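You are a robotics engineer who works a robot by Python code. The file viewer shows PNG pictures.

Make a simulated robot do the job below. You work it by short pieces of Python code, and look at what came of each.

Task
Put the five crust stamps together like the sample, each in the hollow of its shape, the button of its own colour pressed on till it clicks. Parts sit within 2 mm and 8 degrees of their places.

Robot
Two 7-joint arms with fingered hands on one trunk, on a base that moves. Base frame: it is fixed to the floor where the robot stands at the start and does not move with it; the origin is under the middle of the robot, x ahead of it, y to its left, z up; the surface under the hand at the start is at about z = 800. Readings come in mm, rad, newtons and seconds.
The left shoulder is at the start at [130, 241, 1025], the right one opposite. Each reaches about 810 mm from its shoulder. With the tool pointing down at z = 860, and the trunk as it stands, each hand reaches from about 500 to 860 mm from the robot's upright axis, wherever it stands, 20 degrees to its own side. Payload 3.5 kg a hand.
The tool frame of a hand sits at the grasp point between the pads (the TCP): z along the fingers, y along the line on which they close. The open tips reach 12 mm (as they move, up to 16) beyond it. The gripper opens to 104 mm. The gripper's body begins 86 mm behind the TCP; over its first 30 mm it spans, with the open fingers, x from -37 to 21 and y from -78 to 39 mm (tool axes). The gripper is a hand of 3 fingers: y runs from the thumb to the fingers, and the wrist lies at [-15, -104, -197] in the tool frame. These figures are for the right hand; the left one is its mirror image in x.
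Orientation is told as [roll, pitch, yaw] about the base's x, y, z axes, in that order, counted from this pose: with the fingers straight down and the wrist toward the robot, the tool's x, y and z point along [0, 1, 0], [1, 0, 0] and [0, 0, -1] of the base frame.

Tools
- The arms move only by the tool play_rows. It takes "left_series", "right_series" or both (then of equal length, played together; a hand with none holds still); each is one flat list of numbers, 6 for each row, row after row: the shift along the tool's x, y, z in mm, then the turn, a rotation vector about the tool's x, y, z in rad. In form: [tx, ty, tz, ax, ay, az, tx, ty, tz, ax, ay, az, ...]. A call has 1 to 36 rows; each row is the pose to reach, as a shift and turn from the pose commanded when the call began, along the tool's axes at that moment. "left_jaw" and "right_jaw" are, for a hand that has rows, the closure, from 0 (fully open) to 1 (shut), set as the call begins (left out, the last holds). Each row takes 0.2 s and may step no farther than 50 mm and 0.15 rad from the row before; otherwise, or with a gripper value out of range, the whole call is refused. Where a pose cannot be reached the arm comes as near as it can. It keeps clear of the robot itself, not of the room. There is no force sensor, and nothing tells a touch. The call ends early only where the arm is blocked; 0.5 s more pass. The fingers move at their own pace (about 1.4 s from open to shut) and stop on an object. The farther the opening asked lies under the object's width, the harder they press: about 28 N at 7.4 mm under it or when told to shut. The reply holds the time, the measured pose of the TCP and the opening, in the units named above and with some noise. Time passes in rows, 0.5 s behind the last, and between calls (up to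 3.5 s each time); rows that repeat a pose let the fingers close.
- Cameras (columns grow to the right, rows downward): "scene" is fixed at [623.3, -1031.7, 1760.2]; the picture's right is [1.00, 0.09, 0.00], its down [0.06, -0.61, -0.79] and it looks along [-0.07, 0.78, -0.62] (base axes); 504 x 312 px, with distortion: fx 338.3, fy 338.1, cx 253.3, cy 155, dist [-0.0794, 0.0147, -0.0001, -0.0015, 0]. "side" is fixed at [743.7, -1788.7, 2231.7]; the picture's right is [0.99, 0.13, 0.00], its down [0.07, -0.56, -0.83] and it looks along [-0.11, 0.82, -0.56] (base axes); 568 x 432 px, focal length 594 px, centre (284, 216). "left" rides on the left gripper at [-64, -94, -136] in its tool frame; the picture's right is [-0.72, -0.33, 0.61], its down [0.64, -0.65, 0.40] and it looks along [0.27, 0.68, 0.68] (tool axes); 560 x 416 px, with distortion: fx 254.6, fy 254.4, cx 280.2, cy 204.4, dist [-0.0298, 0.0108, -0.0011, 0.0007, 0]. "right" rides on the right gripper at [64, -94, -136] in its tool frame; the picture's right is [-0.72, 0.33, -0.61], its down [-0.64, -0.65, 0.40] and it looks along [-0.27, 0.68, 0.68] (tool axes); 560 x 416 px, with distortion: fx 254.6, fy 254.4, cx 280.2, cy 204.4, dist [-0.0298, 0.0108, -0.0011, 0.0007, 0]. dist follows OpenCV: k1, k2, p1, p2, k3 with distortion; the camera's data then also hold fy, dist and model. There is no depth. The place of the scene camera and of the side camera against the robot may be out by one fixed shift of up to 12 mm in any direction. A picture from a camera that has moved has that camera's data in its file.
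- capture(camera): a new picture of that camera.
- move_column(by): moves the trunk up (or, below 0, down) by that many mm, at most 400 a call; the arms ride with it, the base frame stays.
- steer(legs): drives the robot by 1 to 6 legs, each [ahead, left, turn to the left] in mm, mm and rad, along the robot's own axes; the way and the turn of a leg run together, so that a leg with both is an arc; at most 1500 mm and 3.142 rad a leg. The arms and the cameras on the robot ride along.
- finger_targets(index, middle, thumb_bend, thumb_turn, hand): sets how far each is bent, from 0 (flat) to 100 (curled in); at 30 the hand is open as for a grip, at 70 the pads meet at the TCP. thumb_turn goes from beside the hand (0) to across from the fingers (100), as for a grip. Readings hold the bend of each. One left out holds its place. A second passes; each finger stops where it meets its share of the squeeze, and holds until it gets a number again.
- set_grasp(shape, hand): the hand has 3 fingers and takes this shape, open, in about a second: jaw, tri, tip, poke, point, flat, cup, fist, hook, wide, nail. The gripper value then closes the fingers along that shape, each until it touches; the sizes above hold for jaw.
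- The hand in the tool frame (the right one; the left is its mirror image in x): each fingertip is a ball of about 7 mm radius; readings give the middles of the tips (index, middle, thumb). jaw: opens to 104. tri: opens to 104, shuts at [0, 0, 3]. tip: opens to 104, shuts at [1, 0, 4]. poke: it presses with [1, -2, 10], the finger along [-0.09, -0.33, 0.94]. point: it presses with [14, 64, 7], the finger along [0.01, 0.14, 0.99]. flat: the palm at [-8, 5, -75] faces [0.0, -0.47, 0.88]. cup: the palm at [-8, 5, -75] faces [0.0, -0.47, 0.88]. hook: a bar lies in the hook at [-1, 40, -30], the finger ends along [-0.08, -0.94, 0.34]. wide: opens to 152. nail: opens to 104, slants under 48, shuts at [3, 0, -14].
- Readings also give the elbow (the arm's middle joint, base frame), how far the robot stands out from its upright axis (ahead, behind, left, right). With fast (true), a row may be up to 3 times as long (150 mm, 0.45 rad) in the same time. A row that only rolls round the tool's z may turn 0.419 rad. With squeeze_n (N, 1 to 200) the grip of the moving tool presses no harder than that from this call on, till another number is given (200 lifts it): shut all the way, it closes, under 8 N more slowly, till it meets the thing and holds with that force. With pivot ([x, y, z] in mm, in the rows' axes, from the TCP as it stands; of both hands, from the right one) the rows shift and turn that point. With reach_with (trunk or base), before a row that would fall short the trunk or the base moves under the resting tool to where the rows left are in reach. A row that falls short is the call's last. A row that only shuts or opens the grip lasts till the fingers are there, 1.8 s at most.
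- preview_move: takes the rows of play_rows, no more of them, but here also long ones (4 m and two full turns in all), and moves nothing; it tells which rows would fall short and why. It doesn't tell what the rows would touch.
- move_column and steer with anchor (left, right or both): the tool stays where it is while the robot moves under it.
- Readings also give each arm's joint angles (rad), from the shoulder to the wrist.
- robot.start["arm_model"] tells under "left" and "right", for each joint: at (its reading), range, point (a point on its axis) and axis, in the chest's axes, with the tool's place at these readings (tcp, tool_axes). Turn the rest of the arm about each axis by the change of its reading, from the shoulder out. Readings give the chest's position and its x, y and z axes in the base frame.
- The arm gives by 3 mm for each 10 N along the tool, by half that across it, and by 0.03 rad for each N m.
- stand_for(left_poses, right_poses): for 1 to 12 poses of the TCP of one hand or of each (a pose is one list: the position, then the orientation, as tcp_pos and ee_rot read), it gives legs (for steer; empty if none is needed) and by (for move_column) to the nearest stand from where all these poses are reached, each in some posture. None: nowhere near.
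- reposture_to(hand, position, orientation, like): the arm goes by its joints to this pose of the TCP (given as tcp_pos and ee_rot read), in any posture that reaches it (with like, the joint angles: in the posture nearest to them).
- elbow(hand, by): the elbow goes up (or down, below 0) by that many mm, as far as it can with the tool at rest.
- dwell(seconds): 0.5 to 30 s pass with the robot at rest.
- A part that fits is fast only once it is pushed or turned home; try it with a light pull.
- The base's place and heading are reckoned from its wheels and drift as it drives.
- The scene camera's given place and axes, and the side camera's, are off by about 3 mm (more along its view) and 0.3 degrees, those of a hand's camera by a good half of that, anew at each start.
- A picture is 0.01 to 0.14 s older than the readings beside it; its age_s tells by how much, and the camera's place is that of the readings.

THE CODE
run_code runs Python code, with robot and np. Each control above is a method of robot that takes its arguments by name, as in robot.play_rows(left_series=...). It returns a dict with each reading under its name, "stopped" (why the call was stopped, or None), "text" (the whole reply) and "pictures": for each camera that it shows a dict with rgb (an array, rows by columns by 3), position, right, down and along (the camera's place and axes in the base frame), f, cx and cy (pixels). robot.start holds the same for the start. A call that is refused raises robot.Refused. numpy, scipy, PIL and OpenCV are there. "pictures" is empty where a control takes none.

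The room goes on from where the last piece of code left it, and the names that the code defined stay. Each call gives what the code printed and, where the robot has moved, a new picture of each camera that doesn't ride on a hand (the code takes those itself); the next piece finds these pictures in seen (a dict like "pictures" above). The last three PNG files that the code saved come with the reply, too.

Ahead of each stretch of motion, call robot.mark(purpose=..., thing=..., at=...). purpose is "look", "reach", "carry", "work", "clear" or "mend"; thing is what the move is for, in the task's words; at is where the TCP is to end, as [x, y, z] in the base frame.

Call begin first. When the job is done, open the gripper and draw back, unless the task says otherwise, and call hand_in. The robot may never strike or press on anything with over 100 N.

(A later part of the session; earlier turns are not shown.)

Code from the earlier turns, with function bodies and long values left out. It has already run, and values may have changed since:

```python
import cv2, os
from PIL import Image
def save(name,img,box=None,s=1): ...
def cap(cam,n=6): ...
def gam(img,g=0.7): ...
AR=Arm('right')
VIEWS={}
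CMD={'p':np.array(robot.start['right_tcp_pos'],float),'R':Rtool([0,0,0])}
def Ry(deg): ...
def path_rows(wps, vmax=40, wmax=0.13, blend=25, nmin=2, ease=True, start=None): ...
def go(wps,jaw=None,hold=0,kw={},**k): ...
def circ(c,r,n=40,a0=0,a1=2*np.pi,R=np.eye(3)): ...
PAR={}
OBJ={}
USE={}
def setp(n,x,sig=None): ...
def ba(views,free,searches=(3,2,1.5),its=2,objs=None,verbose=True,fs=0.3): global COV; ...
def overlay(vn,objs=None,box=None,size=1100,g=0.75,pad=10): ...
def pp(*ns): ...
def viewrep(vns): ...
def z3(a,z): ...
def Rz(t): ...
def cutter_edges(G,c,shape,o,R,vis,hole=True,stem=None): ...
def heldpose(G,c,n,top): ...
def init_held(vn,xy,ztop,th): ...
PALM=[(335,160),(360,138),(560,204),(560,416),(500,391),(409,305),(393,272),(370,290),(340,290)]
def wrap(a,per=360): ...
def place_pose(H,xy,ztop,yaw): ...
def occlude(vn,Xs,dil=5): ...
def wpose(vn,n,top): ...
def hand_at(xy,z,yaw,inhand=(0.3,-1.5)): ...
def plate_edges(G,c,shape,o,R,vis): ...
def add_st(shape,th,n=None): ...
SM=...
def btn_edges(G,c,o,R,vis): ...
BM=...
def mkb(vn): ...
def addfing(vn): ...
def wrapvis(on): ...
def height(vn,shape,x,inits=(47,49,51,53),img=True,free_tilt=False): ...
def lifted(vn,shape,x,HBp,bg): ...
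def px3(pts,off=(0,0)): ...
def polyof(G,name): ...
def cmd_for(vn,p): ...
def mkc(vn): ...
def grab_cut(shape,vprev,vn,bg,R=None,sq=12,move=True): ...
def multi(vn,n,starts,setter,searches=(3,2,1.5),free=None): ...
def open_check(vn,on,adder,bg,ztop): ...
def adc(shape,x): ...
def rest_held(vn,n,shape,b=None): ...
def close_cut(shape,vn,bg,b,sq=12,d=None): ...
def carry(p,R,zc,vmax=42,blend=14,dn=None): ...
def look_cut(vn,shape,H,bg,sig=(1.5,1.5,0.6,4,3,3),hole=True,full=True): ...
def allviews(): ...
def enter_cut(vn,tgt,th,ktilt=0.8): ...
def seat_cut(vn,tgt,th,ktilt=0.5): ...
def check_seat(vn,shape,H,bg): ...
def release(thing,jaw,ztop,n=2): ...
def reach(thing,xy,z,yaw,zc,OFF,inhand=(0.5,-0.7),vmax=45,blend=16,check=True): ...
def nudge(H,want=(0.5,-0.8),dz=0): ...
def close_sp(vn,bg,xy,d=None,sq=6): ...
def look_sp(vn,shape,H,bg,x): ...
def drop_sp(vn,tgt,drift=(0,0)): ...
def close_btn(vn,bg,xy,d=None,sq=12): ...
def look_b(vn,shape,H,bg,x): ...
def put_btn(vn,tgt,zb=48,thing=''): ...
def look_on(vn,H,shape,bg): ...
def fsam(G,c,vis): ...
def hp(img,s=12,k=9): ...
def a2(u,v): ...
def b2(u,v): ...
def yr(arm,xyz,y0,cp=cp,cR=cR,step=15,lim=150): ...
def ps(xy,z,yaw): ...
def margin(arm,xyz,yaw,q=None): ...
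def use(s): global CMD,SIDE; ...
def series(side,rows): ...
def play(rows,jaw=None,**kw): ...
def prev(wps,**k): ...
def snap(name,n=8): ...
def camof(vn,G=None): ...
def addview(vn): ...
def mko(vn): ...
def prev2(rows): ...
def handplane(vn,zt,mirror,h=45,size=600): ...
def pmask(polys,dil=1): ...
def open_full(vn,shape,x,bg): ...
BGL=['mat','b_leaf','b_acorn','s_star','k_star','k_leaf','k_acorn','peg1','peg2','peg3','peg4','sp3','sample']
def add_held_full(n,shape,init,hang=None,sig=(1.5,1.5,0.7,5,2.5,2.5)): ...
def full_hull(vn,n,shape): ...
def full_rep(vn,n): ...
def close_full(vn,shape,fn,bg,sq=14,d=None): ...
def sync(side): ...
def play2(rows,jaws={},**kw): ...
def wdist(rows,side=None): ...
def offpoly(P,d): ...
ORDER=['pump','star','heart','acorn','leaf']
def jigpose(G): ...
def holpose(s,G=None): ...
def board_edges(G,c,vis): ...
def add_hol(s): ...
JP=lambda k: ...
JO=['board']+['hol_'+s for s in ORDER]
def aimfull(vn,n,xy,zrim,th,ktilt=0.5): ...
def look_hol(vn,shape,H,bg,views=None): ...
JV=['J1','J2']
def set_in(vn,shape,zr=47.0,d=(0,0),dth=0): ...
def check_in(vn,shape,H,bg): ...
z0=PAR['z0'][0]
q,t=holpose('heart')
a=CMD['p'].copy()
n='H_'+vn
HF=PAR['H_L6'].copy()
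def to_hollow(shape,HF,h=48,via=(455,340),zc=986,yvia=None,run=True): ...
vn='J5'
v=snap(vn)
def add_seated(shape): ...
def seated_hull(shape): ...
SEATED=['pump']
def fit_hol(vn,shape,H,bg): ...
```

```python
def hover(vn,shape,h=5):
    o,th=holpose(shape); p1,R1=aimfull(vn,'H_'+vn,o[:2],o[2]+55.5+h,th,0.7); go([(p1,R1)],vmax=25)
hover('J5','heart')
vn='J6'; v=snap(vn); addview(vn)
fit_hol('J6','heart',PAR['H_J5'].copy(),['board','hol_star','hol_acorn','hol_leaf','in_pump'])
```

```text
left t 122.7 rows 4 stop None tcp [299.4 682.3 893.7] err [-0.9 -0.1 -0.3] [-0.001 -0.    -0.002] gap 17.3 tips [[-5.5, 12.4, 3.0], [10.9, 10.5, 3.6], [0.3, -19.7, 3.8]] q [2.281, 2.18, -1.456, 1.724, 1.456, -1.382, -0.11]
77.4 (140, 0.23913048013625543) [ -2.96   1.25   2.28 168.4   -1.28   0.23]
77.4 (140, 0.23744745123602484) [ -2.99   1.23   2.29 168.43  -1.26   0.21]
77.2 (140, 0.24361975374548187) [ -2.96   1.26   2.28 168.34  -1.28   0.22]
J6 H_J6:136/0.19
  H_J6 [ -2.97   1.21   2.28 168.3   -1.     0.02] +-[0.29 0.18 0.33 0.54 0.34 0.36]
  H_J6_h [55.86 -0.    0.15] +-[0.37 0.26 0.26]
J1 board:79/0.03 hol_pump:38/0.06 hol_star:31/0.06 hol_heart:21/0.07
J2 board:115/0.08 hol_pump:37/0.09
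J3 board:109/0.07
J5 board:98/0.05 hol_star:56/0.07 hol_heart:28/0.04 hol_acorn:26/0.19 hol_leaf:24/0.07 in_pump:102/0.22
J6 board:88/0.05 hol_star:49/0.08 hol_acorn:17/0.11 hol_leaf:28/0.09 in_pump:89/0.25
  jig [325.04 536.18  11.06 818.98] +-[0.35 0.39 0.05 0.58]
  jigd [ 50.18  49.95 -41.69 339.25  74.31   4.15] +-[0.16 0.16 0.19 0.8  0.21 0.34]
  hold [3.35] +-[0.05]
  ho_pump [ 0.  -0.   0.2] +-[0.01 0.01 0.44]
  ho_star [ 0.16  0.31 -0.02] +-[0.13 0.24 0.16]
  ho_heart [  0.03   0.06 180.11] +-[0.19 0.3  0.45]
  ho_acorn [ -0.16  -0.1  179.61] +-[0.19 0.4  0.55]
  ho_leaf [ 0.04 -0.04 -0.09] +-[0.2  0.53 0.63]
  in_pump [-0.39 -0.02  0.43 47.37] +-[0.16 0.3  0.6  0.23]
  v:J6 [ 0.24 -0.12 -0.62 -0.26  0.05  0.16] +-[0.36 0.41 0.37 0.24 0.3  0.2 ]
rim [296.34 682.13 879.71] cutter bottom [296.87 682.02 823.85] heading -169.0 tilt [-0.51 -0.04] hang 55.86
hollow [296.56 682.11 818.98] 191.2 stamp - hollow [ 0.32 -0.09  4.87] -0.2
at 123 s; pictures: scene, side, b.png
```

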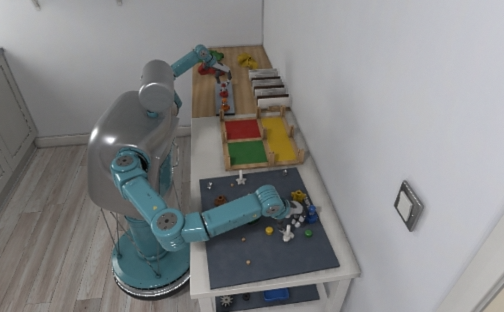

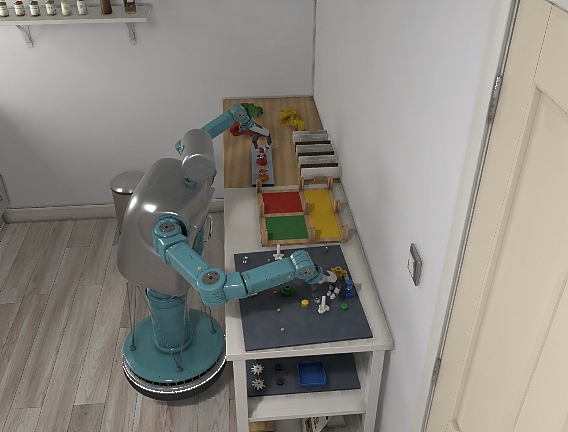

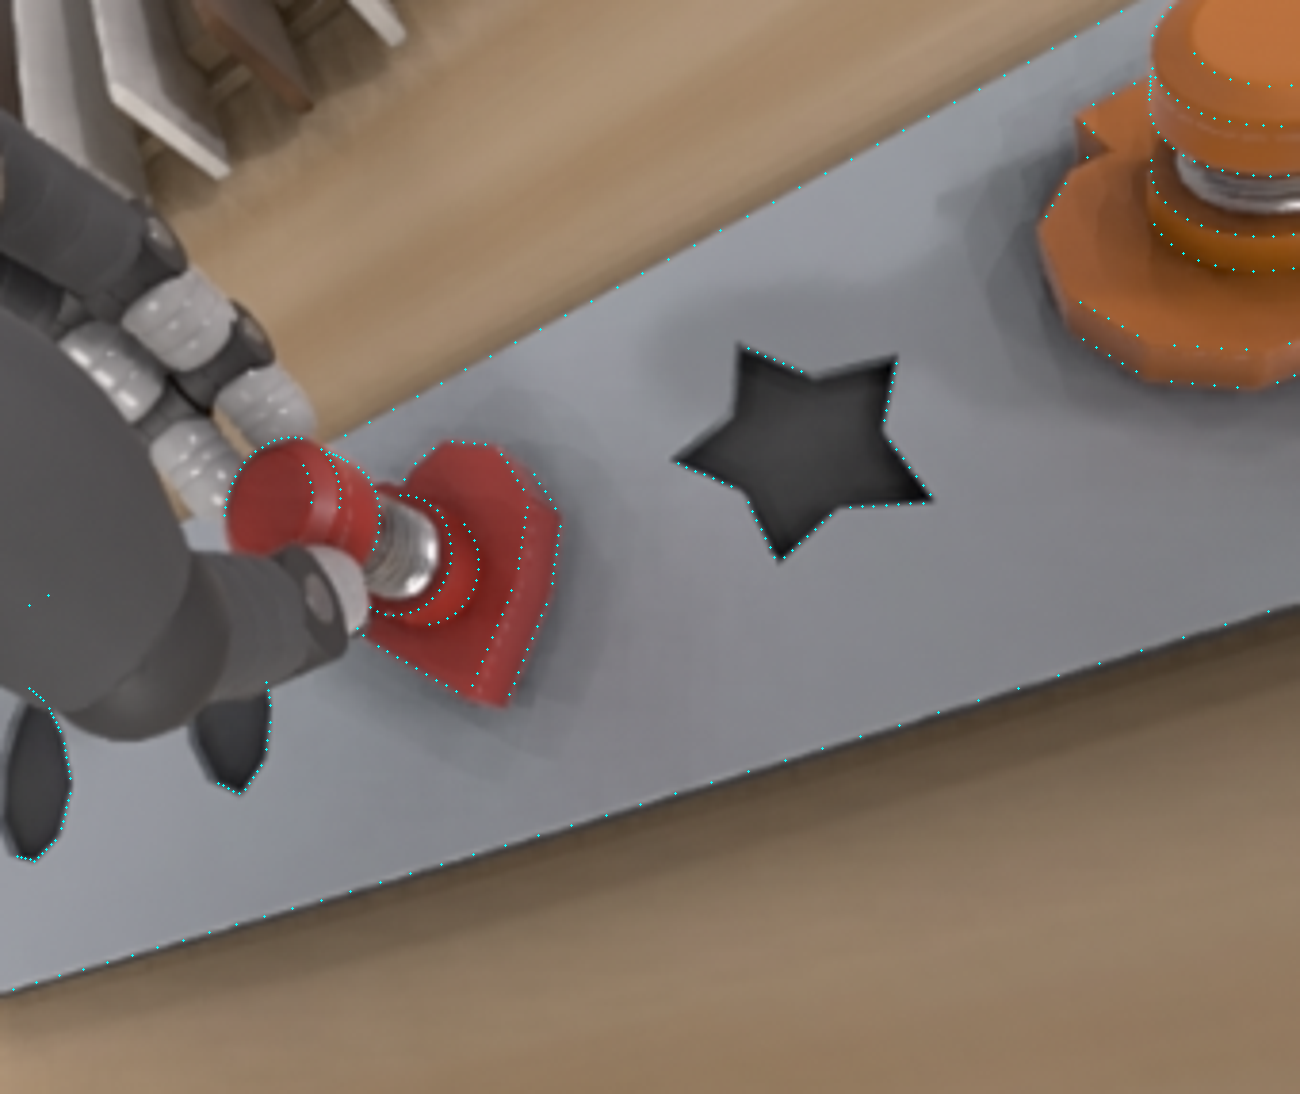

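```python
set_in('J6','heart',zr=47.2)
check_in('J7','heart',PAR['H_J6'].copy(),['board','hol_star','hol_leaf'])
```

```text
left t 123.7 rows 4 stop None tcp [300.7 682.4 880.9] err [ 0.4 -0.1  0.4] [-0.    -0.005 -0.005] gap 17.0 tips [[-5.5, 12.4, 3.0], [10.9, 10.5, 3.6], [0.3, -19.7, 3.8]] q [2.283, 2.194, -1.494, 1.728, 1.452, -1.346, -0.115]
45 81.9 [ -2.79   0.95   2.15 168.35  -0.73   0.45] [48.   -0.16  0.02]
47 82.2 [ -2.79   0.91   2.16 168.35  -0.68   0.46] [48.   -0.16  0.03]
49 82.2 [ -2.79   0.91   2.16 168.35  -0.68   0.45] [48.01 -0.16  0.03]
51.5 82.1 [ -2.81   0.9    2.16 168.34  -0.66   0.43] [48.01 -0.17  0.04]
54 47.8 [ -3.01   0.71   2.24 167.75   0.29  -0.1 ] [53.27  0.01 -0.03]
rim [296.6  682.8  867.07] cutter bottom [296.77 682.94 819.08] heading -168.9 tilt [-0.01 -0.15] hang 48.00
stamp - hollow [0.22 0.82 0.1 ] -0.1 rim over board 48.1
  v:J7 [-0.47  0.85 -0.45 -0.21 -0.    0.37]
at 124 s; pictures: scene, side, b.png
```

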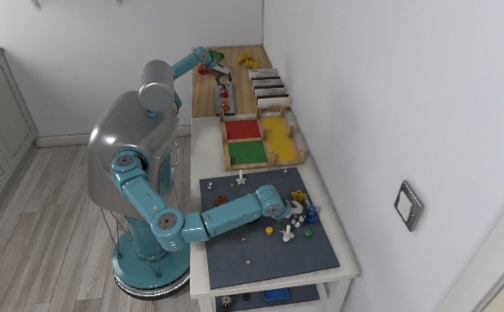

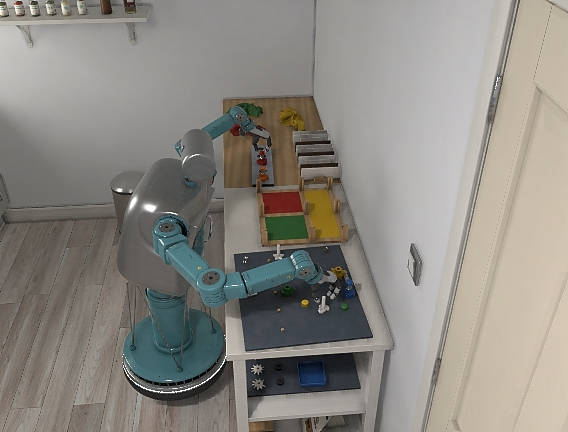

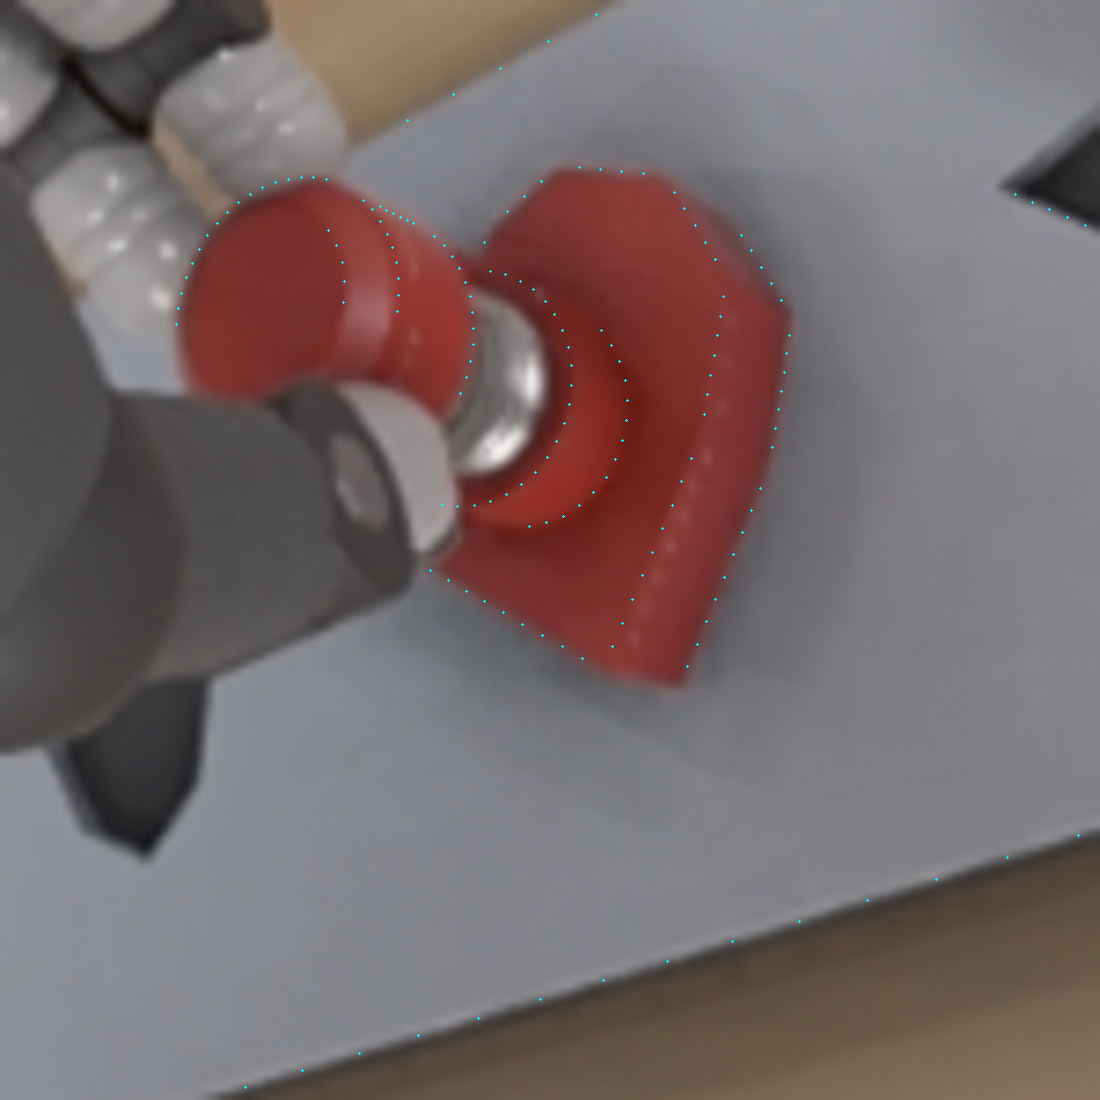

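```python
a=CMD['p'].copy()
release('heart stamp',0.6,960)
go([(np.r_[a[:2],960],CMD['R'])],vmax=40)
add_seated('heart'); SEATED.append('heart')
def look_jig(vn,bg):
    v=snap(vn); addview(vn); mko(vn); occlude(vn,[h for s in SEATED for h in seated_hull(s)],7); v['nomask']=['in_'+s for s in SEATED]
    v['mask']=cv2.dilate(v['mask'].astype(np.uint8),np.ones((7,7),np.uint8))>0
    USE[vn]=list(bg); ba([vn],lambda k:k=='v:'+vn,searches=(5,4,3,2),verbose=False); JV.append(vn)
    ba(JV,lambda k:JP(k) or k[:3]=='in_' or k[2:] in JV and k[:2]=='v:',objs=JO+['in_'+s for s in SEATED],searches=(2,1.5,1.5)); pp('jig','jigd',*['ho_'+s for s in ORDER],*['in_'+s for s in SEATED],'v:'+vn)
    Image.fromarray(overlay(vn,USE[vn],box=(220,130,560,416),size=1300)).save('b.png')
look_jig('J8',['board','hol_star','hol_acorn','hol_leaf','in_pump','in_heart'])
use('right'); print(CMD, [k for k in VIEWS][-14:])
v=cap('right',6); save('a.png',gam(v['rgb'],0.8),None,2.2)
```

```text
left t 125.3 rows 2 stop None tcp [300.7 682.4 880.9] err [ 0.4 -0.1  0.4] [-0.    -0.005 -0.005] gap 41.1 tips [[-5.6, 27.5, 3.6], [11.6, 28.0, 4.2], [-0.6, -28.9, 3.0]] q [2.283, 2.194, -1.494, 1.728, 1.452, -1.344, -0.117]
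left t 126.5 rows 4 stop None tcp [300.8 681.6 961.3] err [ 0.5 -0.9  1.3] [-0.002 -0.005 -0.005] gap 41.1 tips [[-5.6, 27.5, 3.6], [11.6, 28.0, 4.2], [-0.6, -28.9, 3.0]] q [2.236, 2.065, -1.232, 1.639, 1.473, -1.567, -0.096]
J1 board:79/0.03 hol_pump:38/0.06 hol_star:31/0.05 hol_heart:21/0.08
J2 board:115/0.08 hol_pump:37/0.10
J3 board:109/0.08
J5 board:98/0.05 hol_star:56/0.05 hol_heart:28/0.05 hol_acorn:26/0.19 hol_leaf:24/0.08 in_pump:101/0.24
J6 board:88/0.05 hol_star:49/0.07 hol_acorn:17/0.13 hol_leaf:28/0.10 in_pump:89/0.28
J8 board:99/0.05 hol_star:56/0.08 hol_acorn:17/0.10 hol_leaf:20/0.07 in_pump:79/0.21 in_heart:136/0.19
  jig [325.22 536.18  11.04 818.82] +-[0.33 0.35 0.05 0.5 ]
  jigd [ 50.24  49.99 -41.69 339.59  74.35   4.15] +-[0.14 0.14 0.18 0.64 0.19 0.34]
  ho_pump [ 0.   -0.    0.23] +-[0.01 0.01 0.45]
  ho_star [ 0.16  0.23 -0.01] +-[0.12 0.23 0.14]
  ho_heart [  0.02   0.01 180.09] +-[0.19 0.3  0.45]
  ho_acorn [ -0.22  -0.11 179.55] +-[0.17 0.4  0.54]
  ho_leaf [ 0.02  0.01 -0.1 ] +-[0.18 0.53 0.61]
  in_pump [-0.37 -0.13  0.51 47.39] +-[0.15 0.28 0.56 0.2 ]
  in_heart [ 0.19  0.95  0.21 46.92] +-[0.2  0.18 0.73 0.33]
  v:J8 [-0.66  0.39 -0.22 -0.15  0.24  0.16] +-[0.35 0.37 0.35 0.26 0.27 0.19]
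{'p': array([ 674.31498908, -285.91329343,  865.28868072]), 'R': array([[-0.64278761,  0.76604444,  0.        ],
       [ 0.76604444,  0.64278761,  0.        ],
       [ 0.        ,  0.        , -1.        ]])} ['L1', 'L2', 'L3', 'J1', 'J2', 'J3', 'J4', 'L4', 'L5', 'L6', 'J5', 'J6', 'J7', 'J8']
at 127 s; pictures: scene, side, b.png, a.png
```

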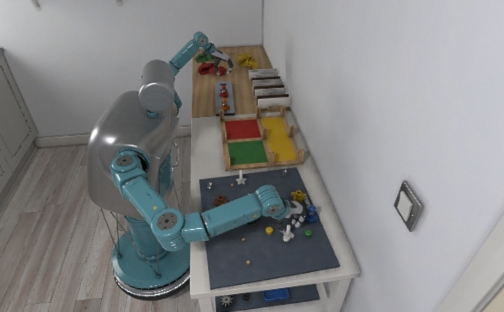

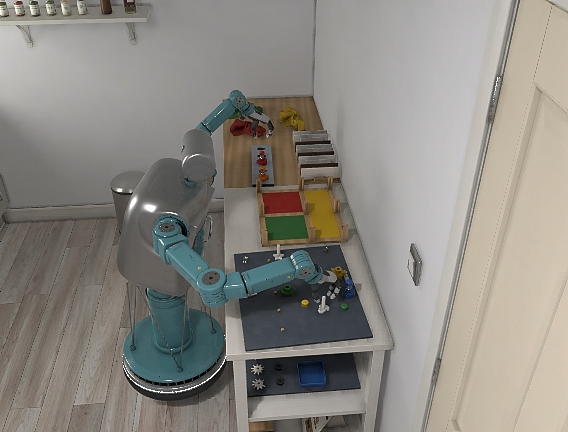

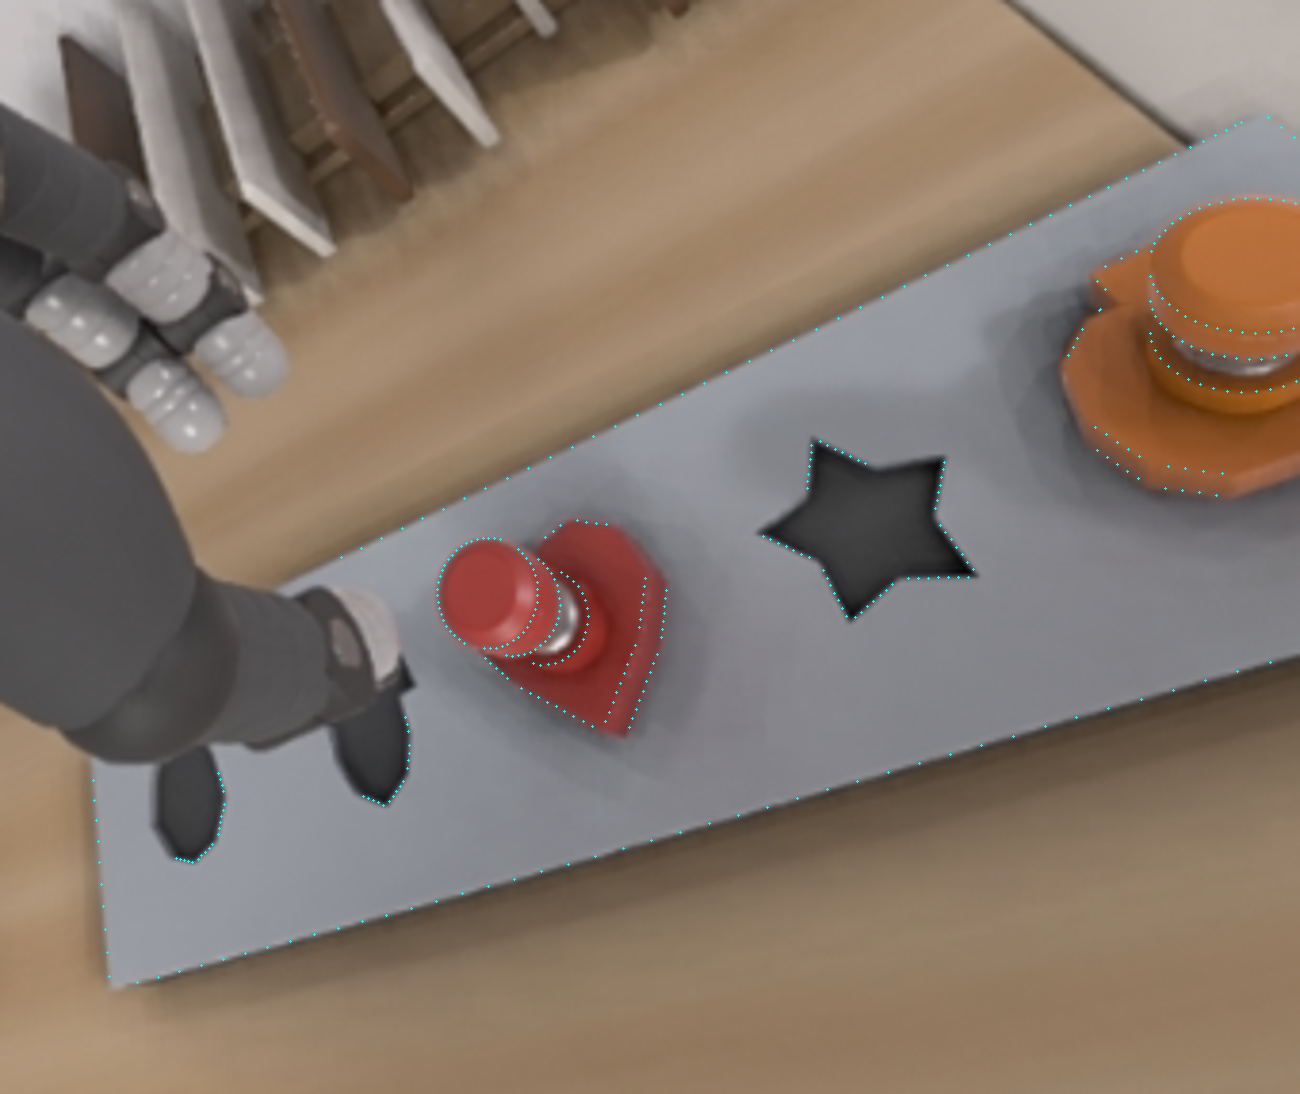

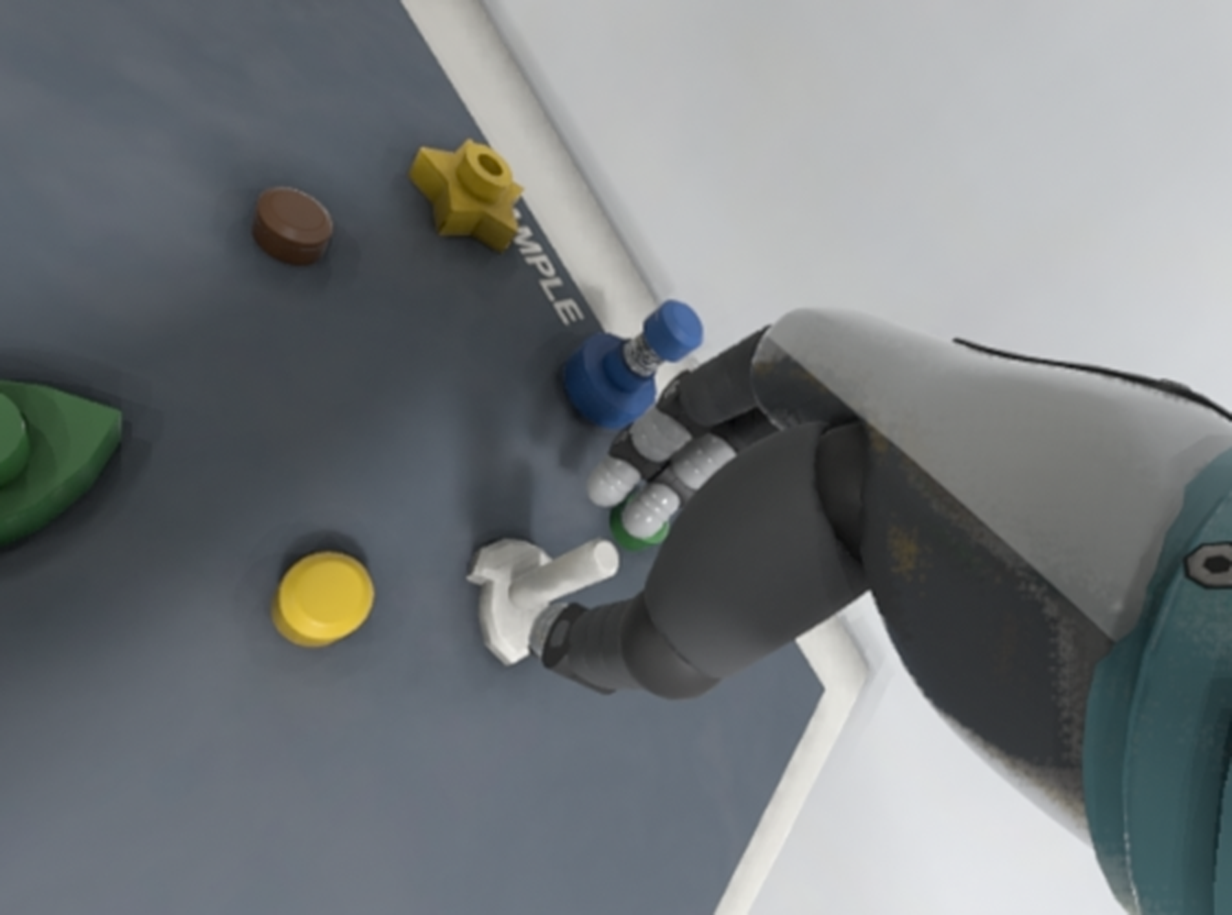

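```python
def open_st(vn,shape,x,bg,fresh=True):
    if fresh: v=snap(vn); addview(vn)
    mko(vn); t='t_'+vn; setp(t,x,[3,3,8]); add_st(shape,x[2],t); USE[vn]=list(bg)+[t]
    ba([vn],lambda k:k=='v:'+vn,objs=bg,searches=(5,4,3,2),verbose=False)
    multi(vn,t,[np.array(x)+[dx,dy,0] for dx,dy in((0,0),(1.5,0),(-1.5,0),(0,1.5),(0,-1.5))],lambda s: PAR.__setitem__(t,np.array(s,float)))
    ba([vn],lambda k:k in('v:'+vn,t),searches=(2,1.5,1.5)); pp(t); viewrep([vn])
    H=np.array(init_held(vn,PAR[t][:2],PAR['z0'][0]+PAR['dst'][0],PAR[t][2])); print('stem top in hand',np.round(H[:4],2))
    Image.fromarray(overlay(vn,[t],size=800,pad=14)).save('b.png'); return H
def add_held_st(n,shape,init,sig=(2,2,0.5,6,4,4)):
    setp(n,init,sig)
    OBJ[n]={'p':[n,'dst','dtip','dpl','Q_'+shape],'held':True,'f':lambda G,c,vis: plate_edges(G,c,shape,*heldpose(G,c,n,G['dst'][0]),vis)}
BGR=['mat','b_leaf','k_star','k_acorn','b_star','sample']
H=open_st('a1','acorn',PAR['s_acorn'].copy(),BGR)
for yw in (-55,25,-20): print(yw,margin(AR,[510,-89,866],yw))
```

```text
54.5 (67, 0.09409151527141937) [ 673.44 -286.26 -114.42]
54.5 (68, 0.08824584043545186) [ 673.43 -286.26 -114.42]
54.5 (68, 0.09167102048733546) [ 673.43 -286.26 -114.41]
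a1 mat:39/0.12 b_leaf:37/0.26 k_star:77/0.13 k_acorn:80/0.29 b_star:161/0.11 sample:144/0.30 t_a1:69/0.10
  t_a1 [ 673.45 -286.24 -114.42] +-[0.15 0.1  0.97]
a1 fit [ 673.85 -285.46  866.61] | cam [-0.3 -0.1  1.2 -1.1 -0.7 -0.3] | read [ 0.1  0.7  0.3 -1.3 -0.4 -2.7] | cmd [ 0.5 -0.5 -1.3  0.9  0.2  0.4]
stem top in hand [  -0.81   -0.35    5.22 -154.4 ]
-55 (0.3, array([ 2.42,  0.18, -1.99,  1.9 ,  1.62, -1.67,  2.54]))
25 (0.2, array([ 1.65,  0.68, -1.17,  2.23,  1.02, -1.54,  0.99]))
-20 (0.3, array([ 2.19,  0.45, -1.74,  2.15,  1.21, -1.68,  2.03]))
at 127 s; pictures: b.png
```

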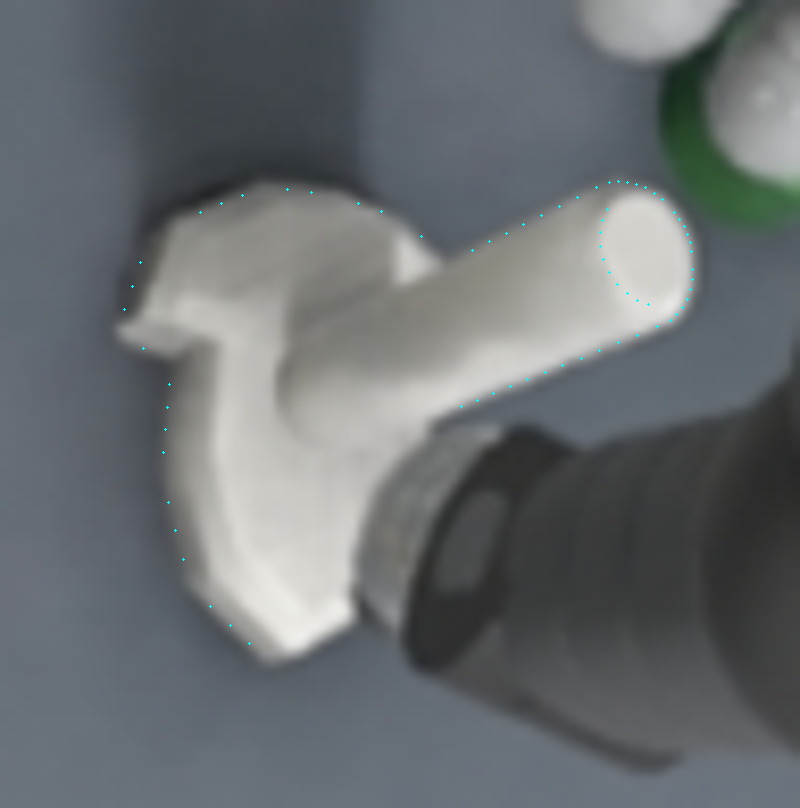

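```python
def held_st(vn,shape,H,bg,contact=False,sig=(3,3,0.5,6,4,4)):
    v=snap(vn); v['contact']=contact; addview(vn); v['mask']=pmask([PALM,SM,[(285,203),(305,178),(345,150),(345,210)]],3); n='H_'+vn; USE[vn]=list(bg)+[n]
    add_held_st(n,shape,H,sig); addfing(vn)
    ba([vn],lambda k:k=='v:'+vn,objs=bg,searches=(5,4,3,2),verbose=False)
    multi(vn,n,[np.array(H)+[dx,dy,0,0,0,0] for dx,dy in((0,0),(2,0),(-2,0),(0,2),(0,-2),(-2,-2),(-2,2))],lambda s: PAR.__setitem__(n,np.array(s,float)))
    pp(n); viewrep([vn]); o,R,th=wpose(vn,n,PAR['dst'][0]); print('bottom',np.round(o,2),'heading %.1f'%th,'tilt',np.round(np.degrees(R[:2,2]),2),'over mat %.1f'%(o[2]-PAR['z0'][0]))
    Image.fromarray(overlay(vn,[n],size=900,pad=22)).save('b.png'); return PAR[n].copy()
d=nudge(H,(-1.0,1.0))
robot.mark(purpose='reach',thing='acorn plunger',at=[float(x) for x in CMD['p']+d])
play([(CMD['p']+d,CMD['R'])])
play([(CMD['p'],CMD['R'])],jaw=1.0,squeeze_n=7)
H=held_st('a2','acorn',np.array([-1,1,5.2,-154.4,0,0]),BGR,True)
```

```text
right t 127.0 rows 1 stop None tcp [ 674.9 -288.5  867.3] err [-0.4 -1.7  2. ] [-0.004 -0.002 -0.003] gap 39.6 tips [[5.2, 26.7, 5.0], [-11.1, 26.5, 4.0], [-0.4, -27.5, 3.1]] q [1.833, 0.887, -1.347, 1.333, 1.665, -1.115, -0.286]
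right t 129.3 rows 1 stop None tcp [ 674.8 -288.2  867.5] err [-0.5 -1.4  2.2] [-0.004 -0.002 -0.003] gap 4.6 tips [[6.5, 10.7, 3.9], [-11.3, 1.3, 2.4], [-1.7, -11.0, 3.1]] q [1.833, 0.887, -1.347, 1.335, 1.665, -1.115, -0.284]
30.3 (44, 0.13267655921089727) [   0.39    2.61    5.13 -150.03   -2.77    0.26]
27.7 (44, 0.20576304652602861) [   2.86    1.22    5.33 -155.43   -1.62    2.38]
26.7 (47, 0.40710821977466655) [  -0.03    2.49    5.21 -146.58   -1.77    0.35]
  H_a2 [   0.39    2.61    5.13 -150.03   -2.77    0.26] +-[0.47 0.29 0.45 1.3  0.35 0.39]
a2 fit [ 675.   -287.25  866.74] | cam [-0.4  0.8  0.3 -1.8 -0.7  0.5] | read [-0.2 -1.   0.8 -2.9 -0.8 -2.4] | cmd [ 0.3  0.4 -1.5  0.8  1.   0.7]
bottom [ 675.32 -287.41  812.4 ] heading -110.1 tilt [-1.64  2.33] over mat 0.1
at 129 s; pictures: scene, side, b.png
```

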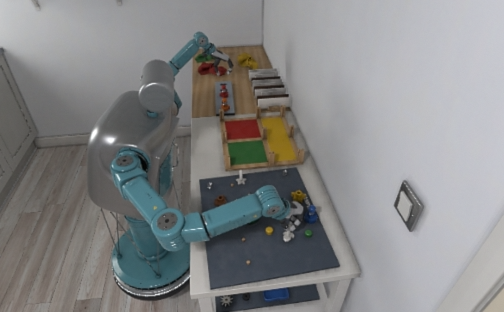

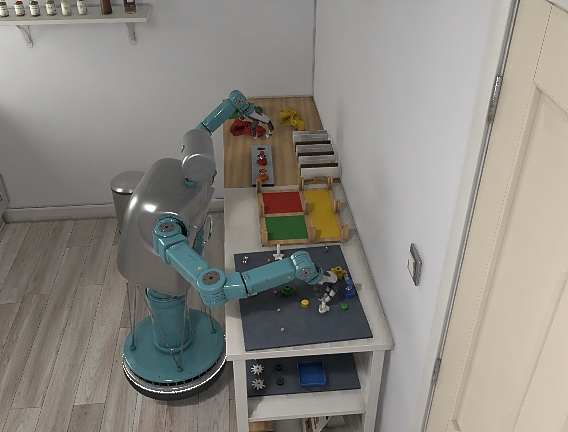

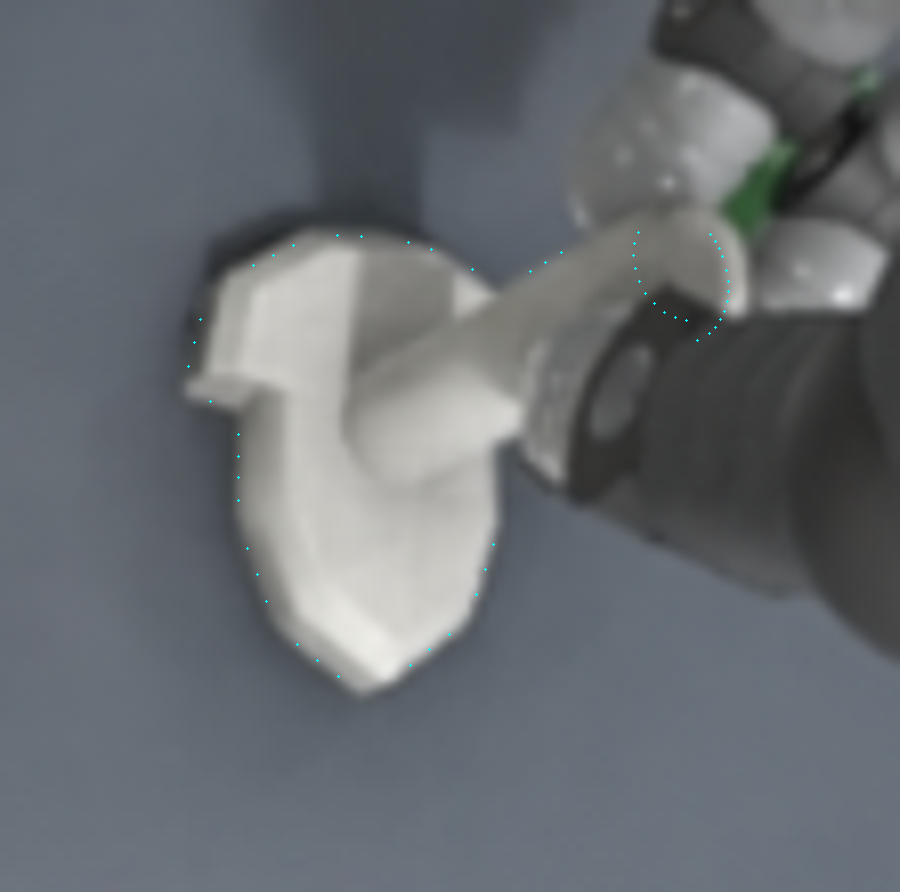

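```python
Hs=np.array([0.3,2.0,5.2,-153,0,0])
pA=(510,-89)
p,R=place_pose(Hs,pA,z0+59.5,-55); p[2]=CMD['p'][2]+0.6
robot.mark(purpose='carry',thing='acorn plunger',at=[float(x) for x in p])
a=CMD['p'].copy(); zc=a[2]+40
wp=[(np.r_[a[:2],zc],CMD['R']),(np.r_[p[:2],zc],R),(p,R)]
rows=path_rows(wp,vmax=32,blend=12,wmax=0.14); print(wdist(rows)); r=prev(wp,vmax=32,blend=12,wmax=0.14); assert 'every row' in r['text']
go(wp,vmax=32,blend=12,wmax=0.14)
BGA=['mat','b_leaf','k_star','k_acorn','b_acorn','peg1','peg2','peg3','sp3','sample','s_star','k_leaf']
H=held_st('a3','acorn',Hs,BGA,True); save('a.png',gam(VIEWS['a3']['rgb'],0.8),None,2.2)
```

```text
[494. 490. 461. 435. 412. 393. 377. 367. 361. 360. 363. 369. 379. 388. 385. 383.]
every row is in reach
right t 133.0 rows 16 stop None tcp [505.7 -89.8 866.7] err [-2.5  0.1  0.8] [-0.004 -0.004  0.005] gap 4.2 tips [[5.5, 8.9, 4.2], [-11.3, 1.3, 2.4], [-0.1, -11.5, 1.7]] q [2.285, 0.234, -1.843, 1.916, 1.525, -1.829, 2.543]
35.2 (49, 0.14182652933650314) [   2.68    1.87    5.36 -148.87   -0.53    3.28]
30.7 (50, 0.3311994279808918) [   2.96    1.93    5.32 -151.6    -0.65    3.22]
30.0 (40, 0.13590699430415856) [  -0.62    3.29    5.15 -147.87   -2.16   -0.28]
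  H_a3 [   2.68    1.87    5.36 -148.87   -0.53    3.28] +-[0.46 0.31 0.48 1.47 0.34 0.39]
a3 fit [506.45 -89.35 866.96] | cam [ 1.  -0.1 -0.4  2.4 -0.1  0.4] | read [-0.7 -0.4 -0.3  0.2 -2.1 -1. ] | cmd [ 1.7 -0.6 -1.1  4.5  2.2 -5.9]
bottom [507.22 -88.24 812.87] heading 156.5 tilt [ 2.2  -2.11] over mat 0.6
at 133 s; pictures: scene, side, b.png, a.png
```

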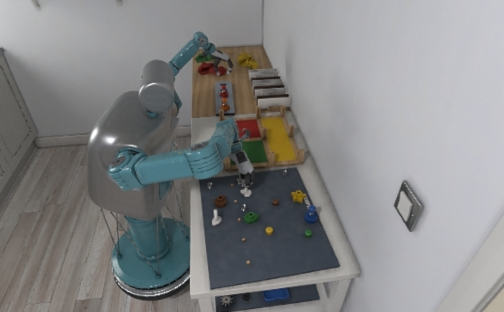

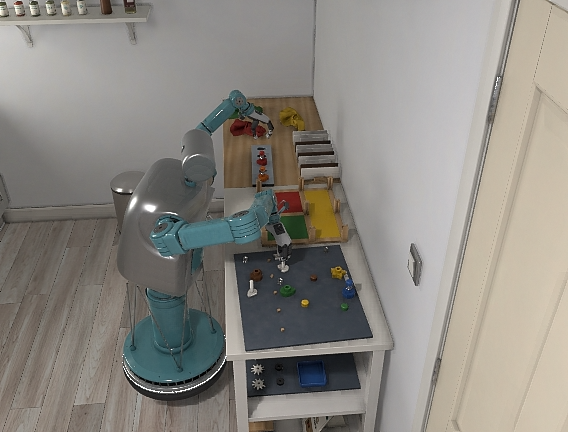

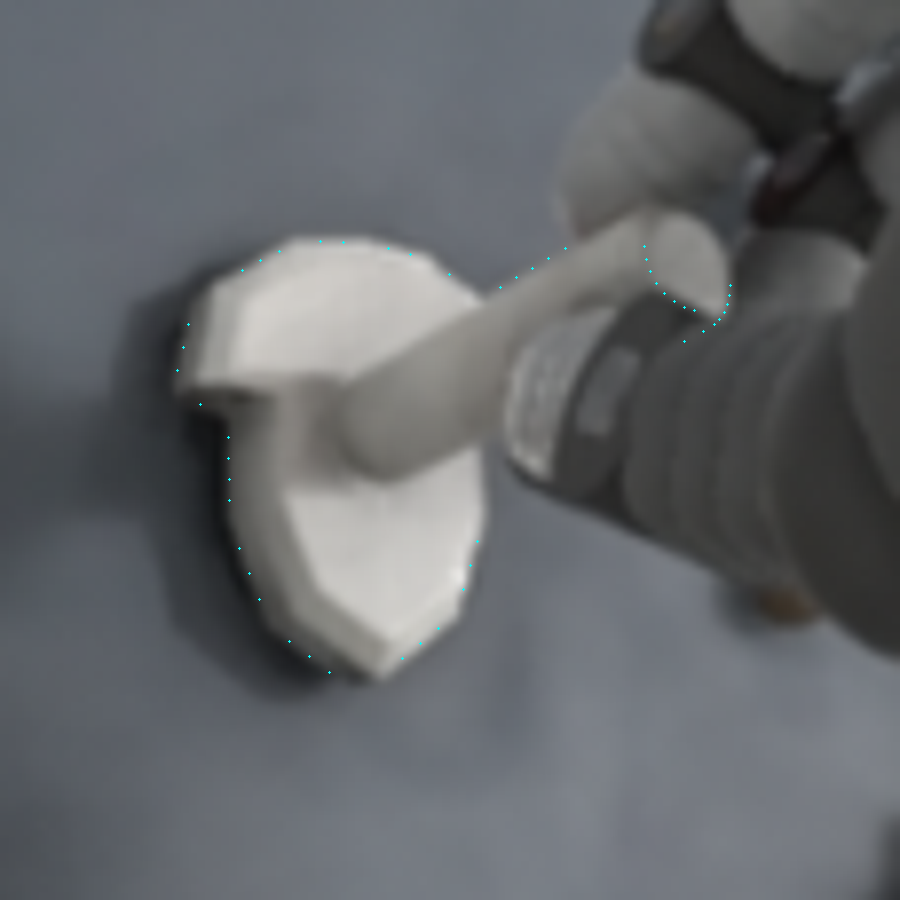

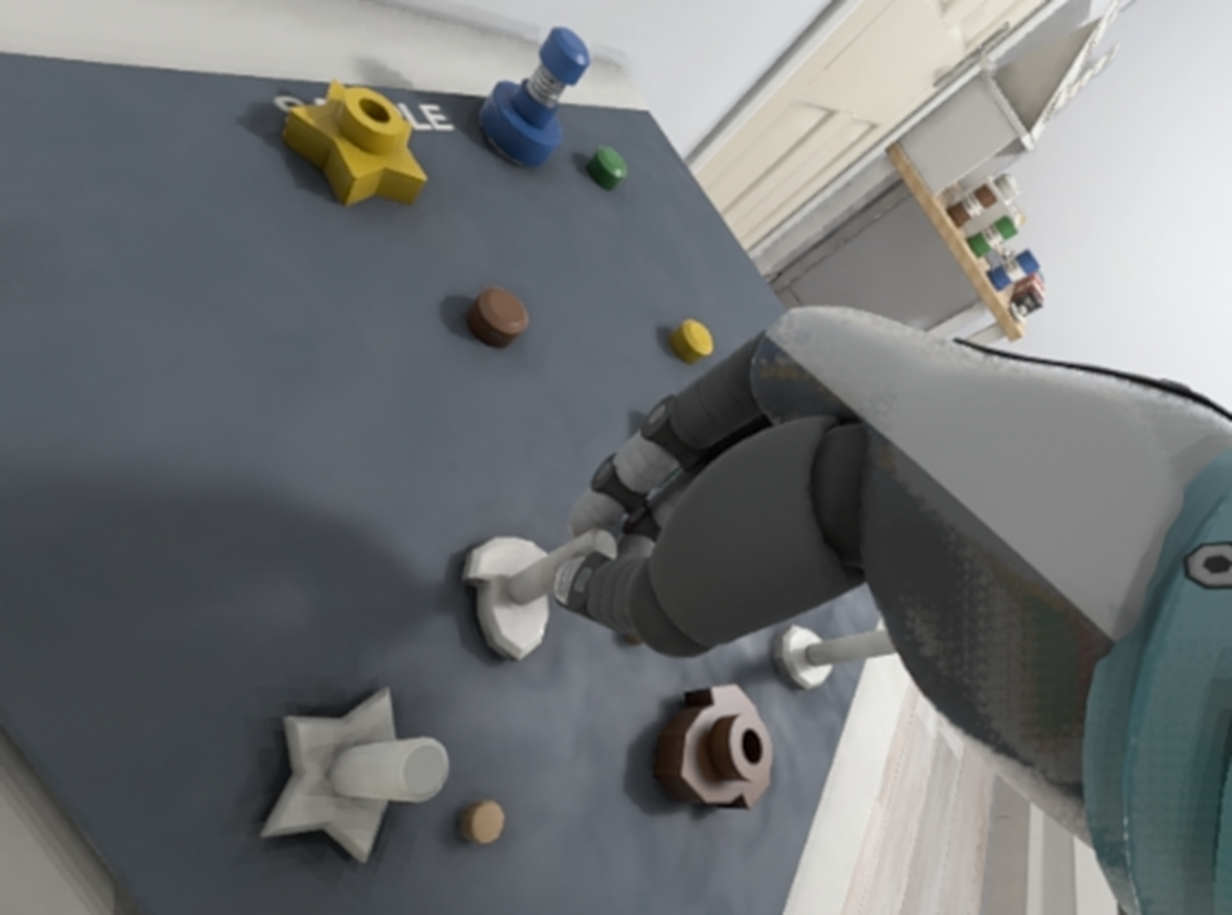

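```python
release('acorn plunger',0.57,900)
open_st('a4','acorn',np.array([507.5,-88.5,155.]),BGA)
PAR['s_acorn'][:]=PAR['t_a4']; 
for yw in (-60,-55,-50,-45,-40,-35): 
    p,R=hand_at((416.5,-146.9),z0+28,yw,(-0.5,-0.5)); print(yw,margin(AR,p,yw),wdist([(p,R),(p+[0,0,60],R)]))
```

```text
right t 134.7 rows 2 stop None tcp [505.7 -89.7 866.7] err [-2.5  0.2  0.8] [-0.004 -0.003 -0.001] gap 44.8 tips [[5.7, 30.0, 3.8], [-9.9, 29.8, 2.6], [-0.3, -29.7, 3.6]] q [2.285, 0.232, -1.841, 1.913, 1.529, -1.833, 2.548]
54.3 (70, 0.09072574754019543) [509.27 -89.36 156.64]
54.3 (70, 0.088018583165862) [509.27 -89.36 156.68]
54.2 (70, 0.08808813965735769) [509.27 -89.37 156.62]
a4 mat:58/0.11 k_star:61/0.14 k_acorn:81/0.21 b_acorn:118/0.16 peg1:20/0.20 sp3:4/0.45 sample:171/0.24 s_star:77/0.15 k_leaf:82/0.15 t_a4:70/0.09
  t_a4 [509.27 -89.36 156.64] +-[0.09 0.11 1.15]
a4 fit [506.63 -89.3  866.95] | cam [-0.1 -1.   0.7  2.1  0.1 -0.7] | read [-0.9 -0.4 -0.2 -0.1 -1.5  0.6] | cmd [ 1.6 -0.6 -1.1  4.   1.4  1.7]
stem top in hand [  1.58   2.13   4.88 211.74]
-60 (0.1, array([ 2.5 ,  0.29, -2.06,  2.33,  1.69, -1.61,  2.9 ])) [284. 293.]
-55 (0.1, array([ 2.23,  0.4 , -1.82,  2.37,  1.54, -1.89,  2.86])) [275. 284.]
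-50 (0.1, array([ 2.23,  0.42, -1.82,  2.4 ,  1.49, -1.88,  2.79])) [266. 275.]
-45 (0.03, array([ 2.13,  0.46, -1.73,  2.43,  1.41, -1.96,  2.7 ])) [257. 267.]
-40 (0.03, array([ 2.12,  0.49, -1.72,  2.47,  1.36, -1.95,  2.62])) [248. 258.]
-35 None [240. 250.]
at 135 s; pictures: scene, side, b.png
```

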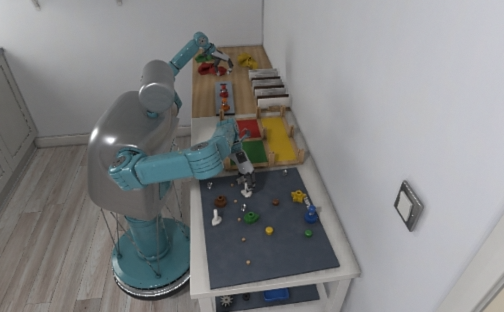

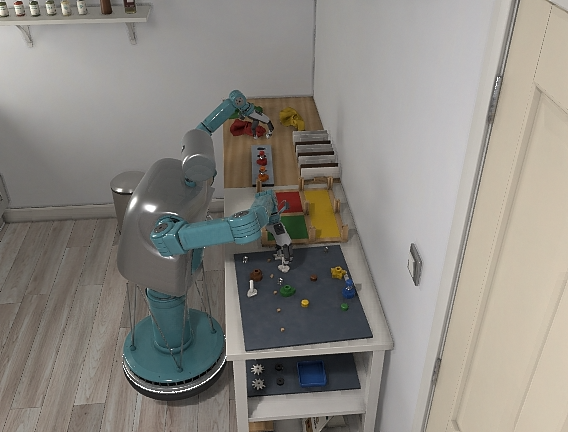

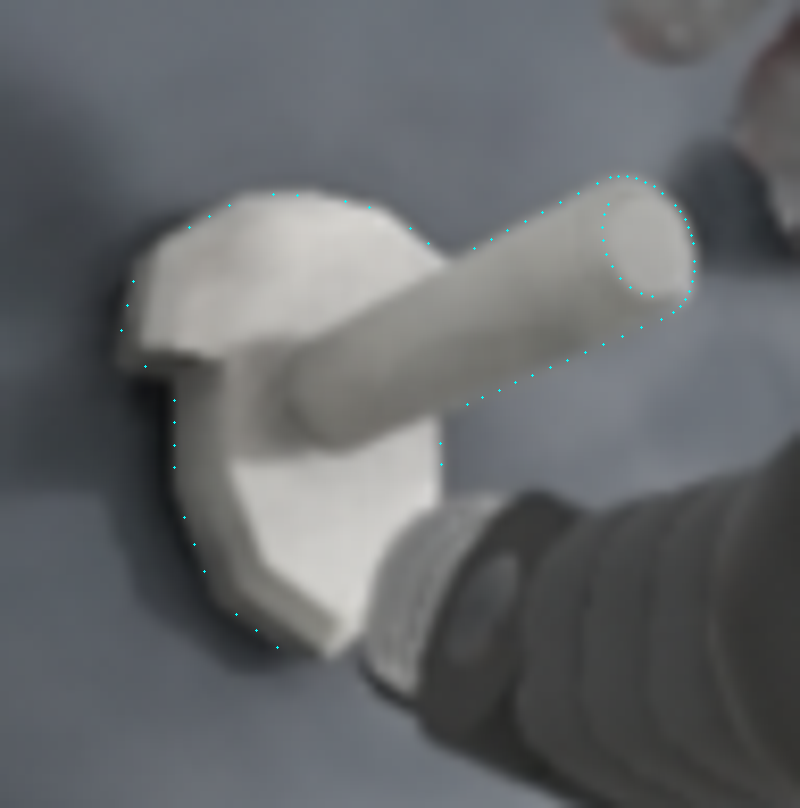

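```python
OFFR=np.array([-1.3,0.2,1.0])
BGB=['mat','b_leaf','k_star','k_acorn','peg1','peg2','peg3','sp3','sample','s_star','k_leaf','s_acorn','b_star']
reach('acorn cutter',(416.5,-146.9),z0+28,-50,905,OFFR,inhand=(-0.8,-0.5),vmax=40,blend=12)
H=open_check('a5','b_acorn2',adc('acorn',PAR['b_acorn'].copy()),BGB,28.66)
save('a.png',gam(VIEWS['a5']['rgb'],0.8),None,2.2)
```

```text
every row is in reach
right t 136.6 rows 7 stop None tcp [ 418.3 -150.2  841. ] err [-0.4 -2.8  1.7] [ 0.002 -0.004 -0.002] gap 44.8 tips [[5.7, 30.0, 3.8], [-9.9, 29.8, 2.6], [-0.3, -29.7, 3.6]] q [2.461, 0.353, -2.021, 2.398, 1.564, -1.639, 2.793]
a5 mat:30/0.32 b_leaf:145/0.13 k_star:82/0.13 k_acorn:80/0.26 peg1:20/0.12 peg2:20/0.17 peg3:20/0.05 sp3:73/0.20 s_star:25/0.30 k_leaf:74/0.10 s_acorn:84/0.12 b_acorn2:85/0.10
a5 fit [ 418.16 -148.73  841.16] | cam [ 0.7 -1.   0.2 -0.6  2.1 -0.1] | read [ 0.1 -1.5 -0.2 -1.3  0.3  0.4] | cmd [ 0.5  1.3 -1.9 -3.1  4.   2.7]
b_acorn2 [ 416.41 -146.9    80.49] in hand [-2.53 -0.18 -0.21]
at 137 s; pictures: scene, side, b.png, a.png
```

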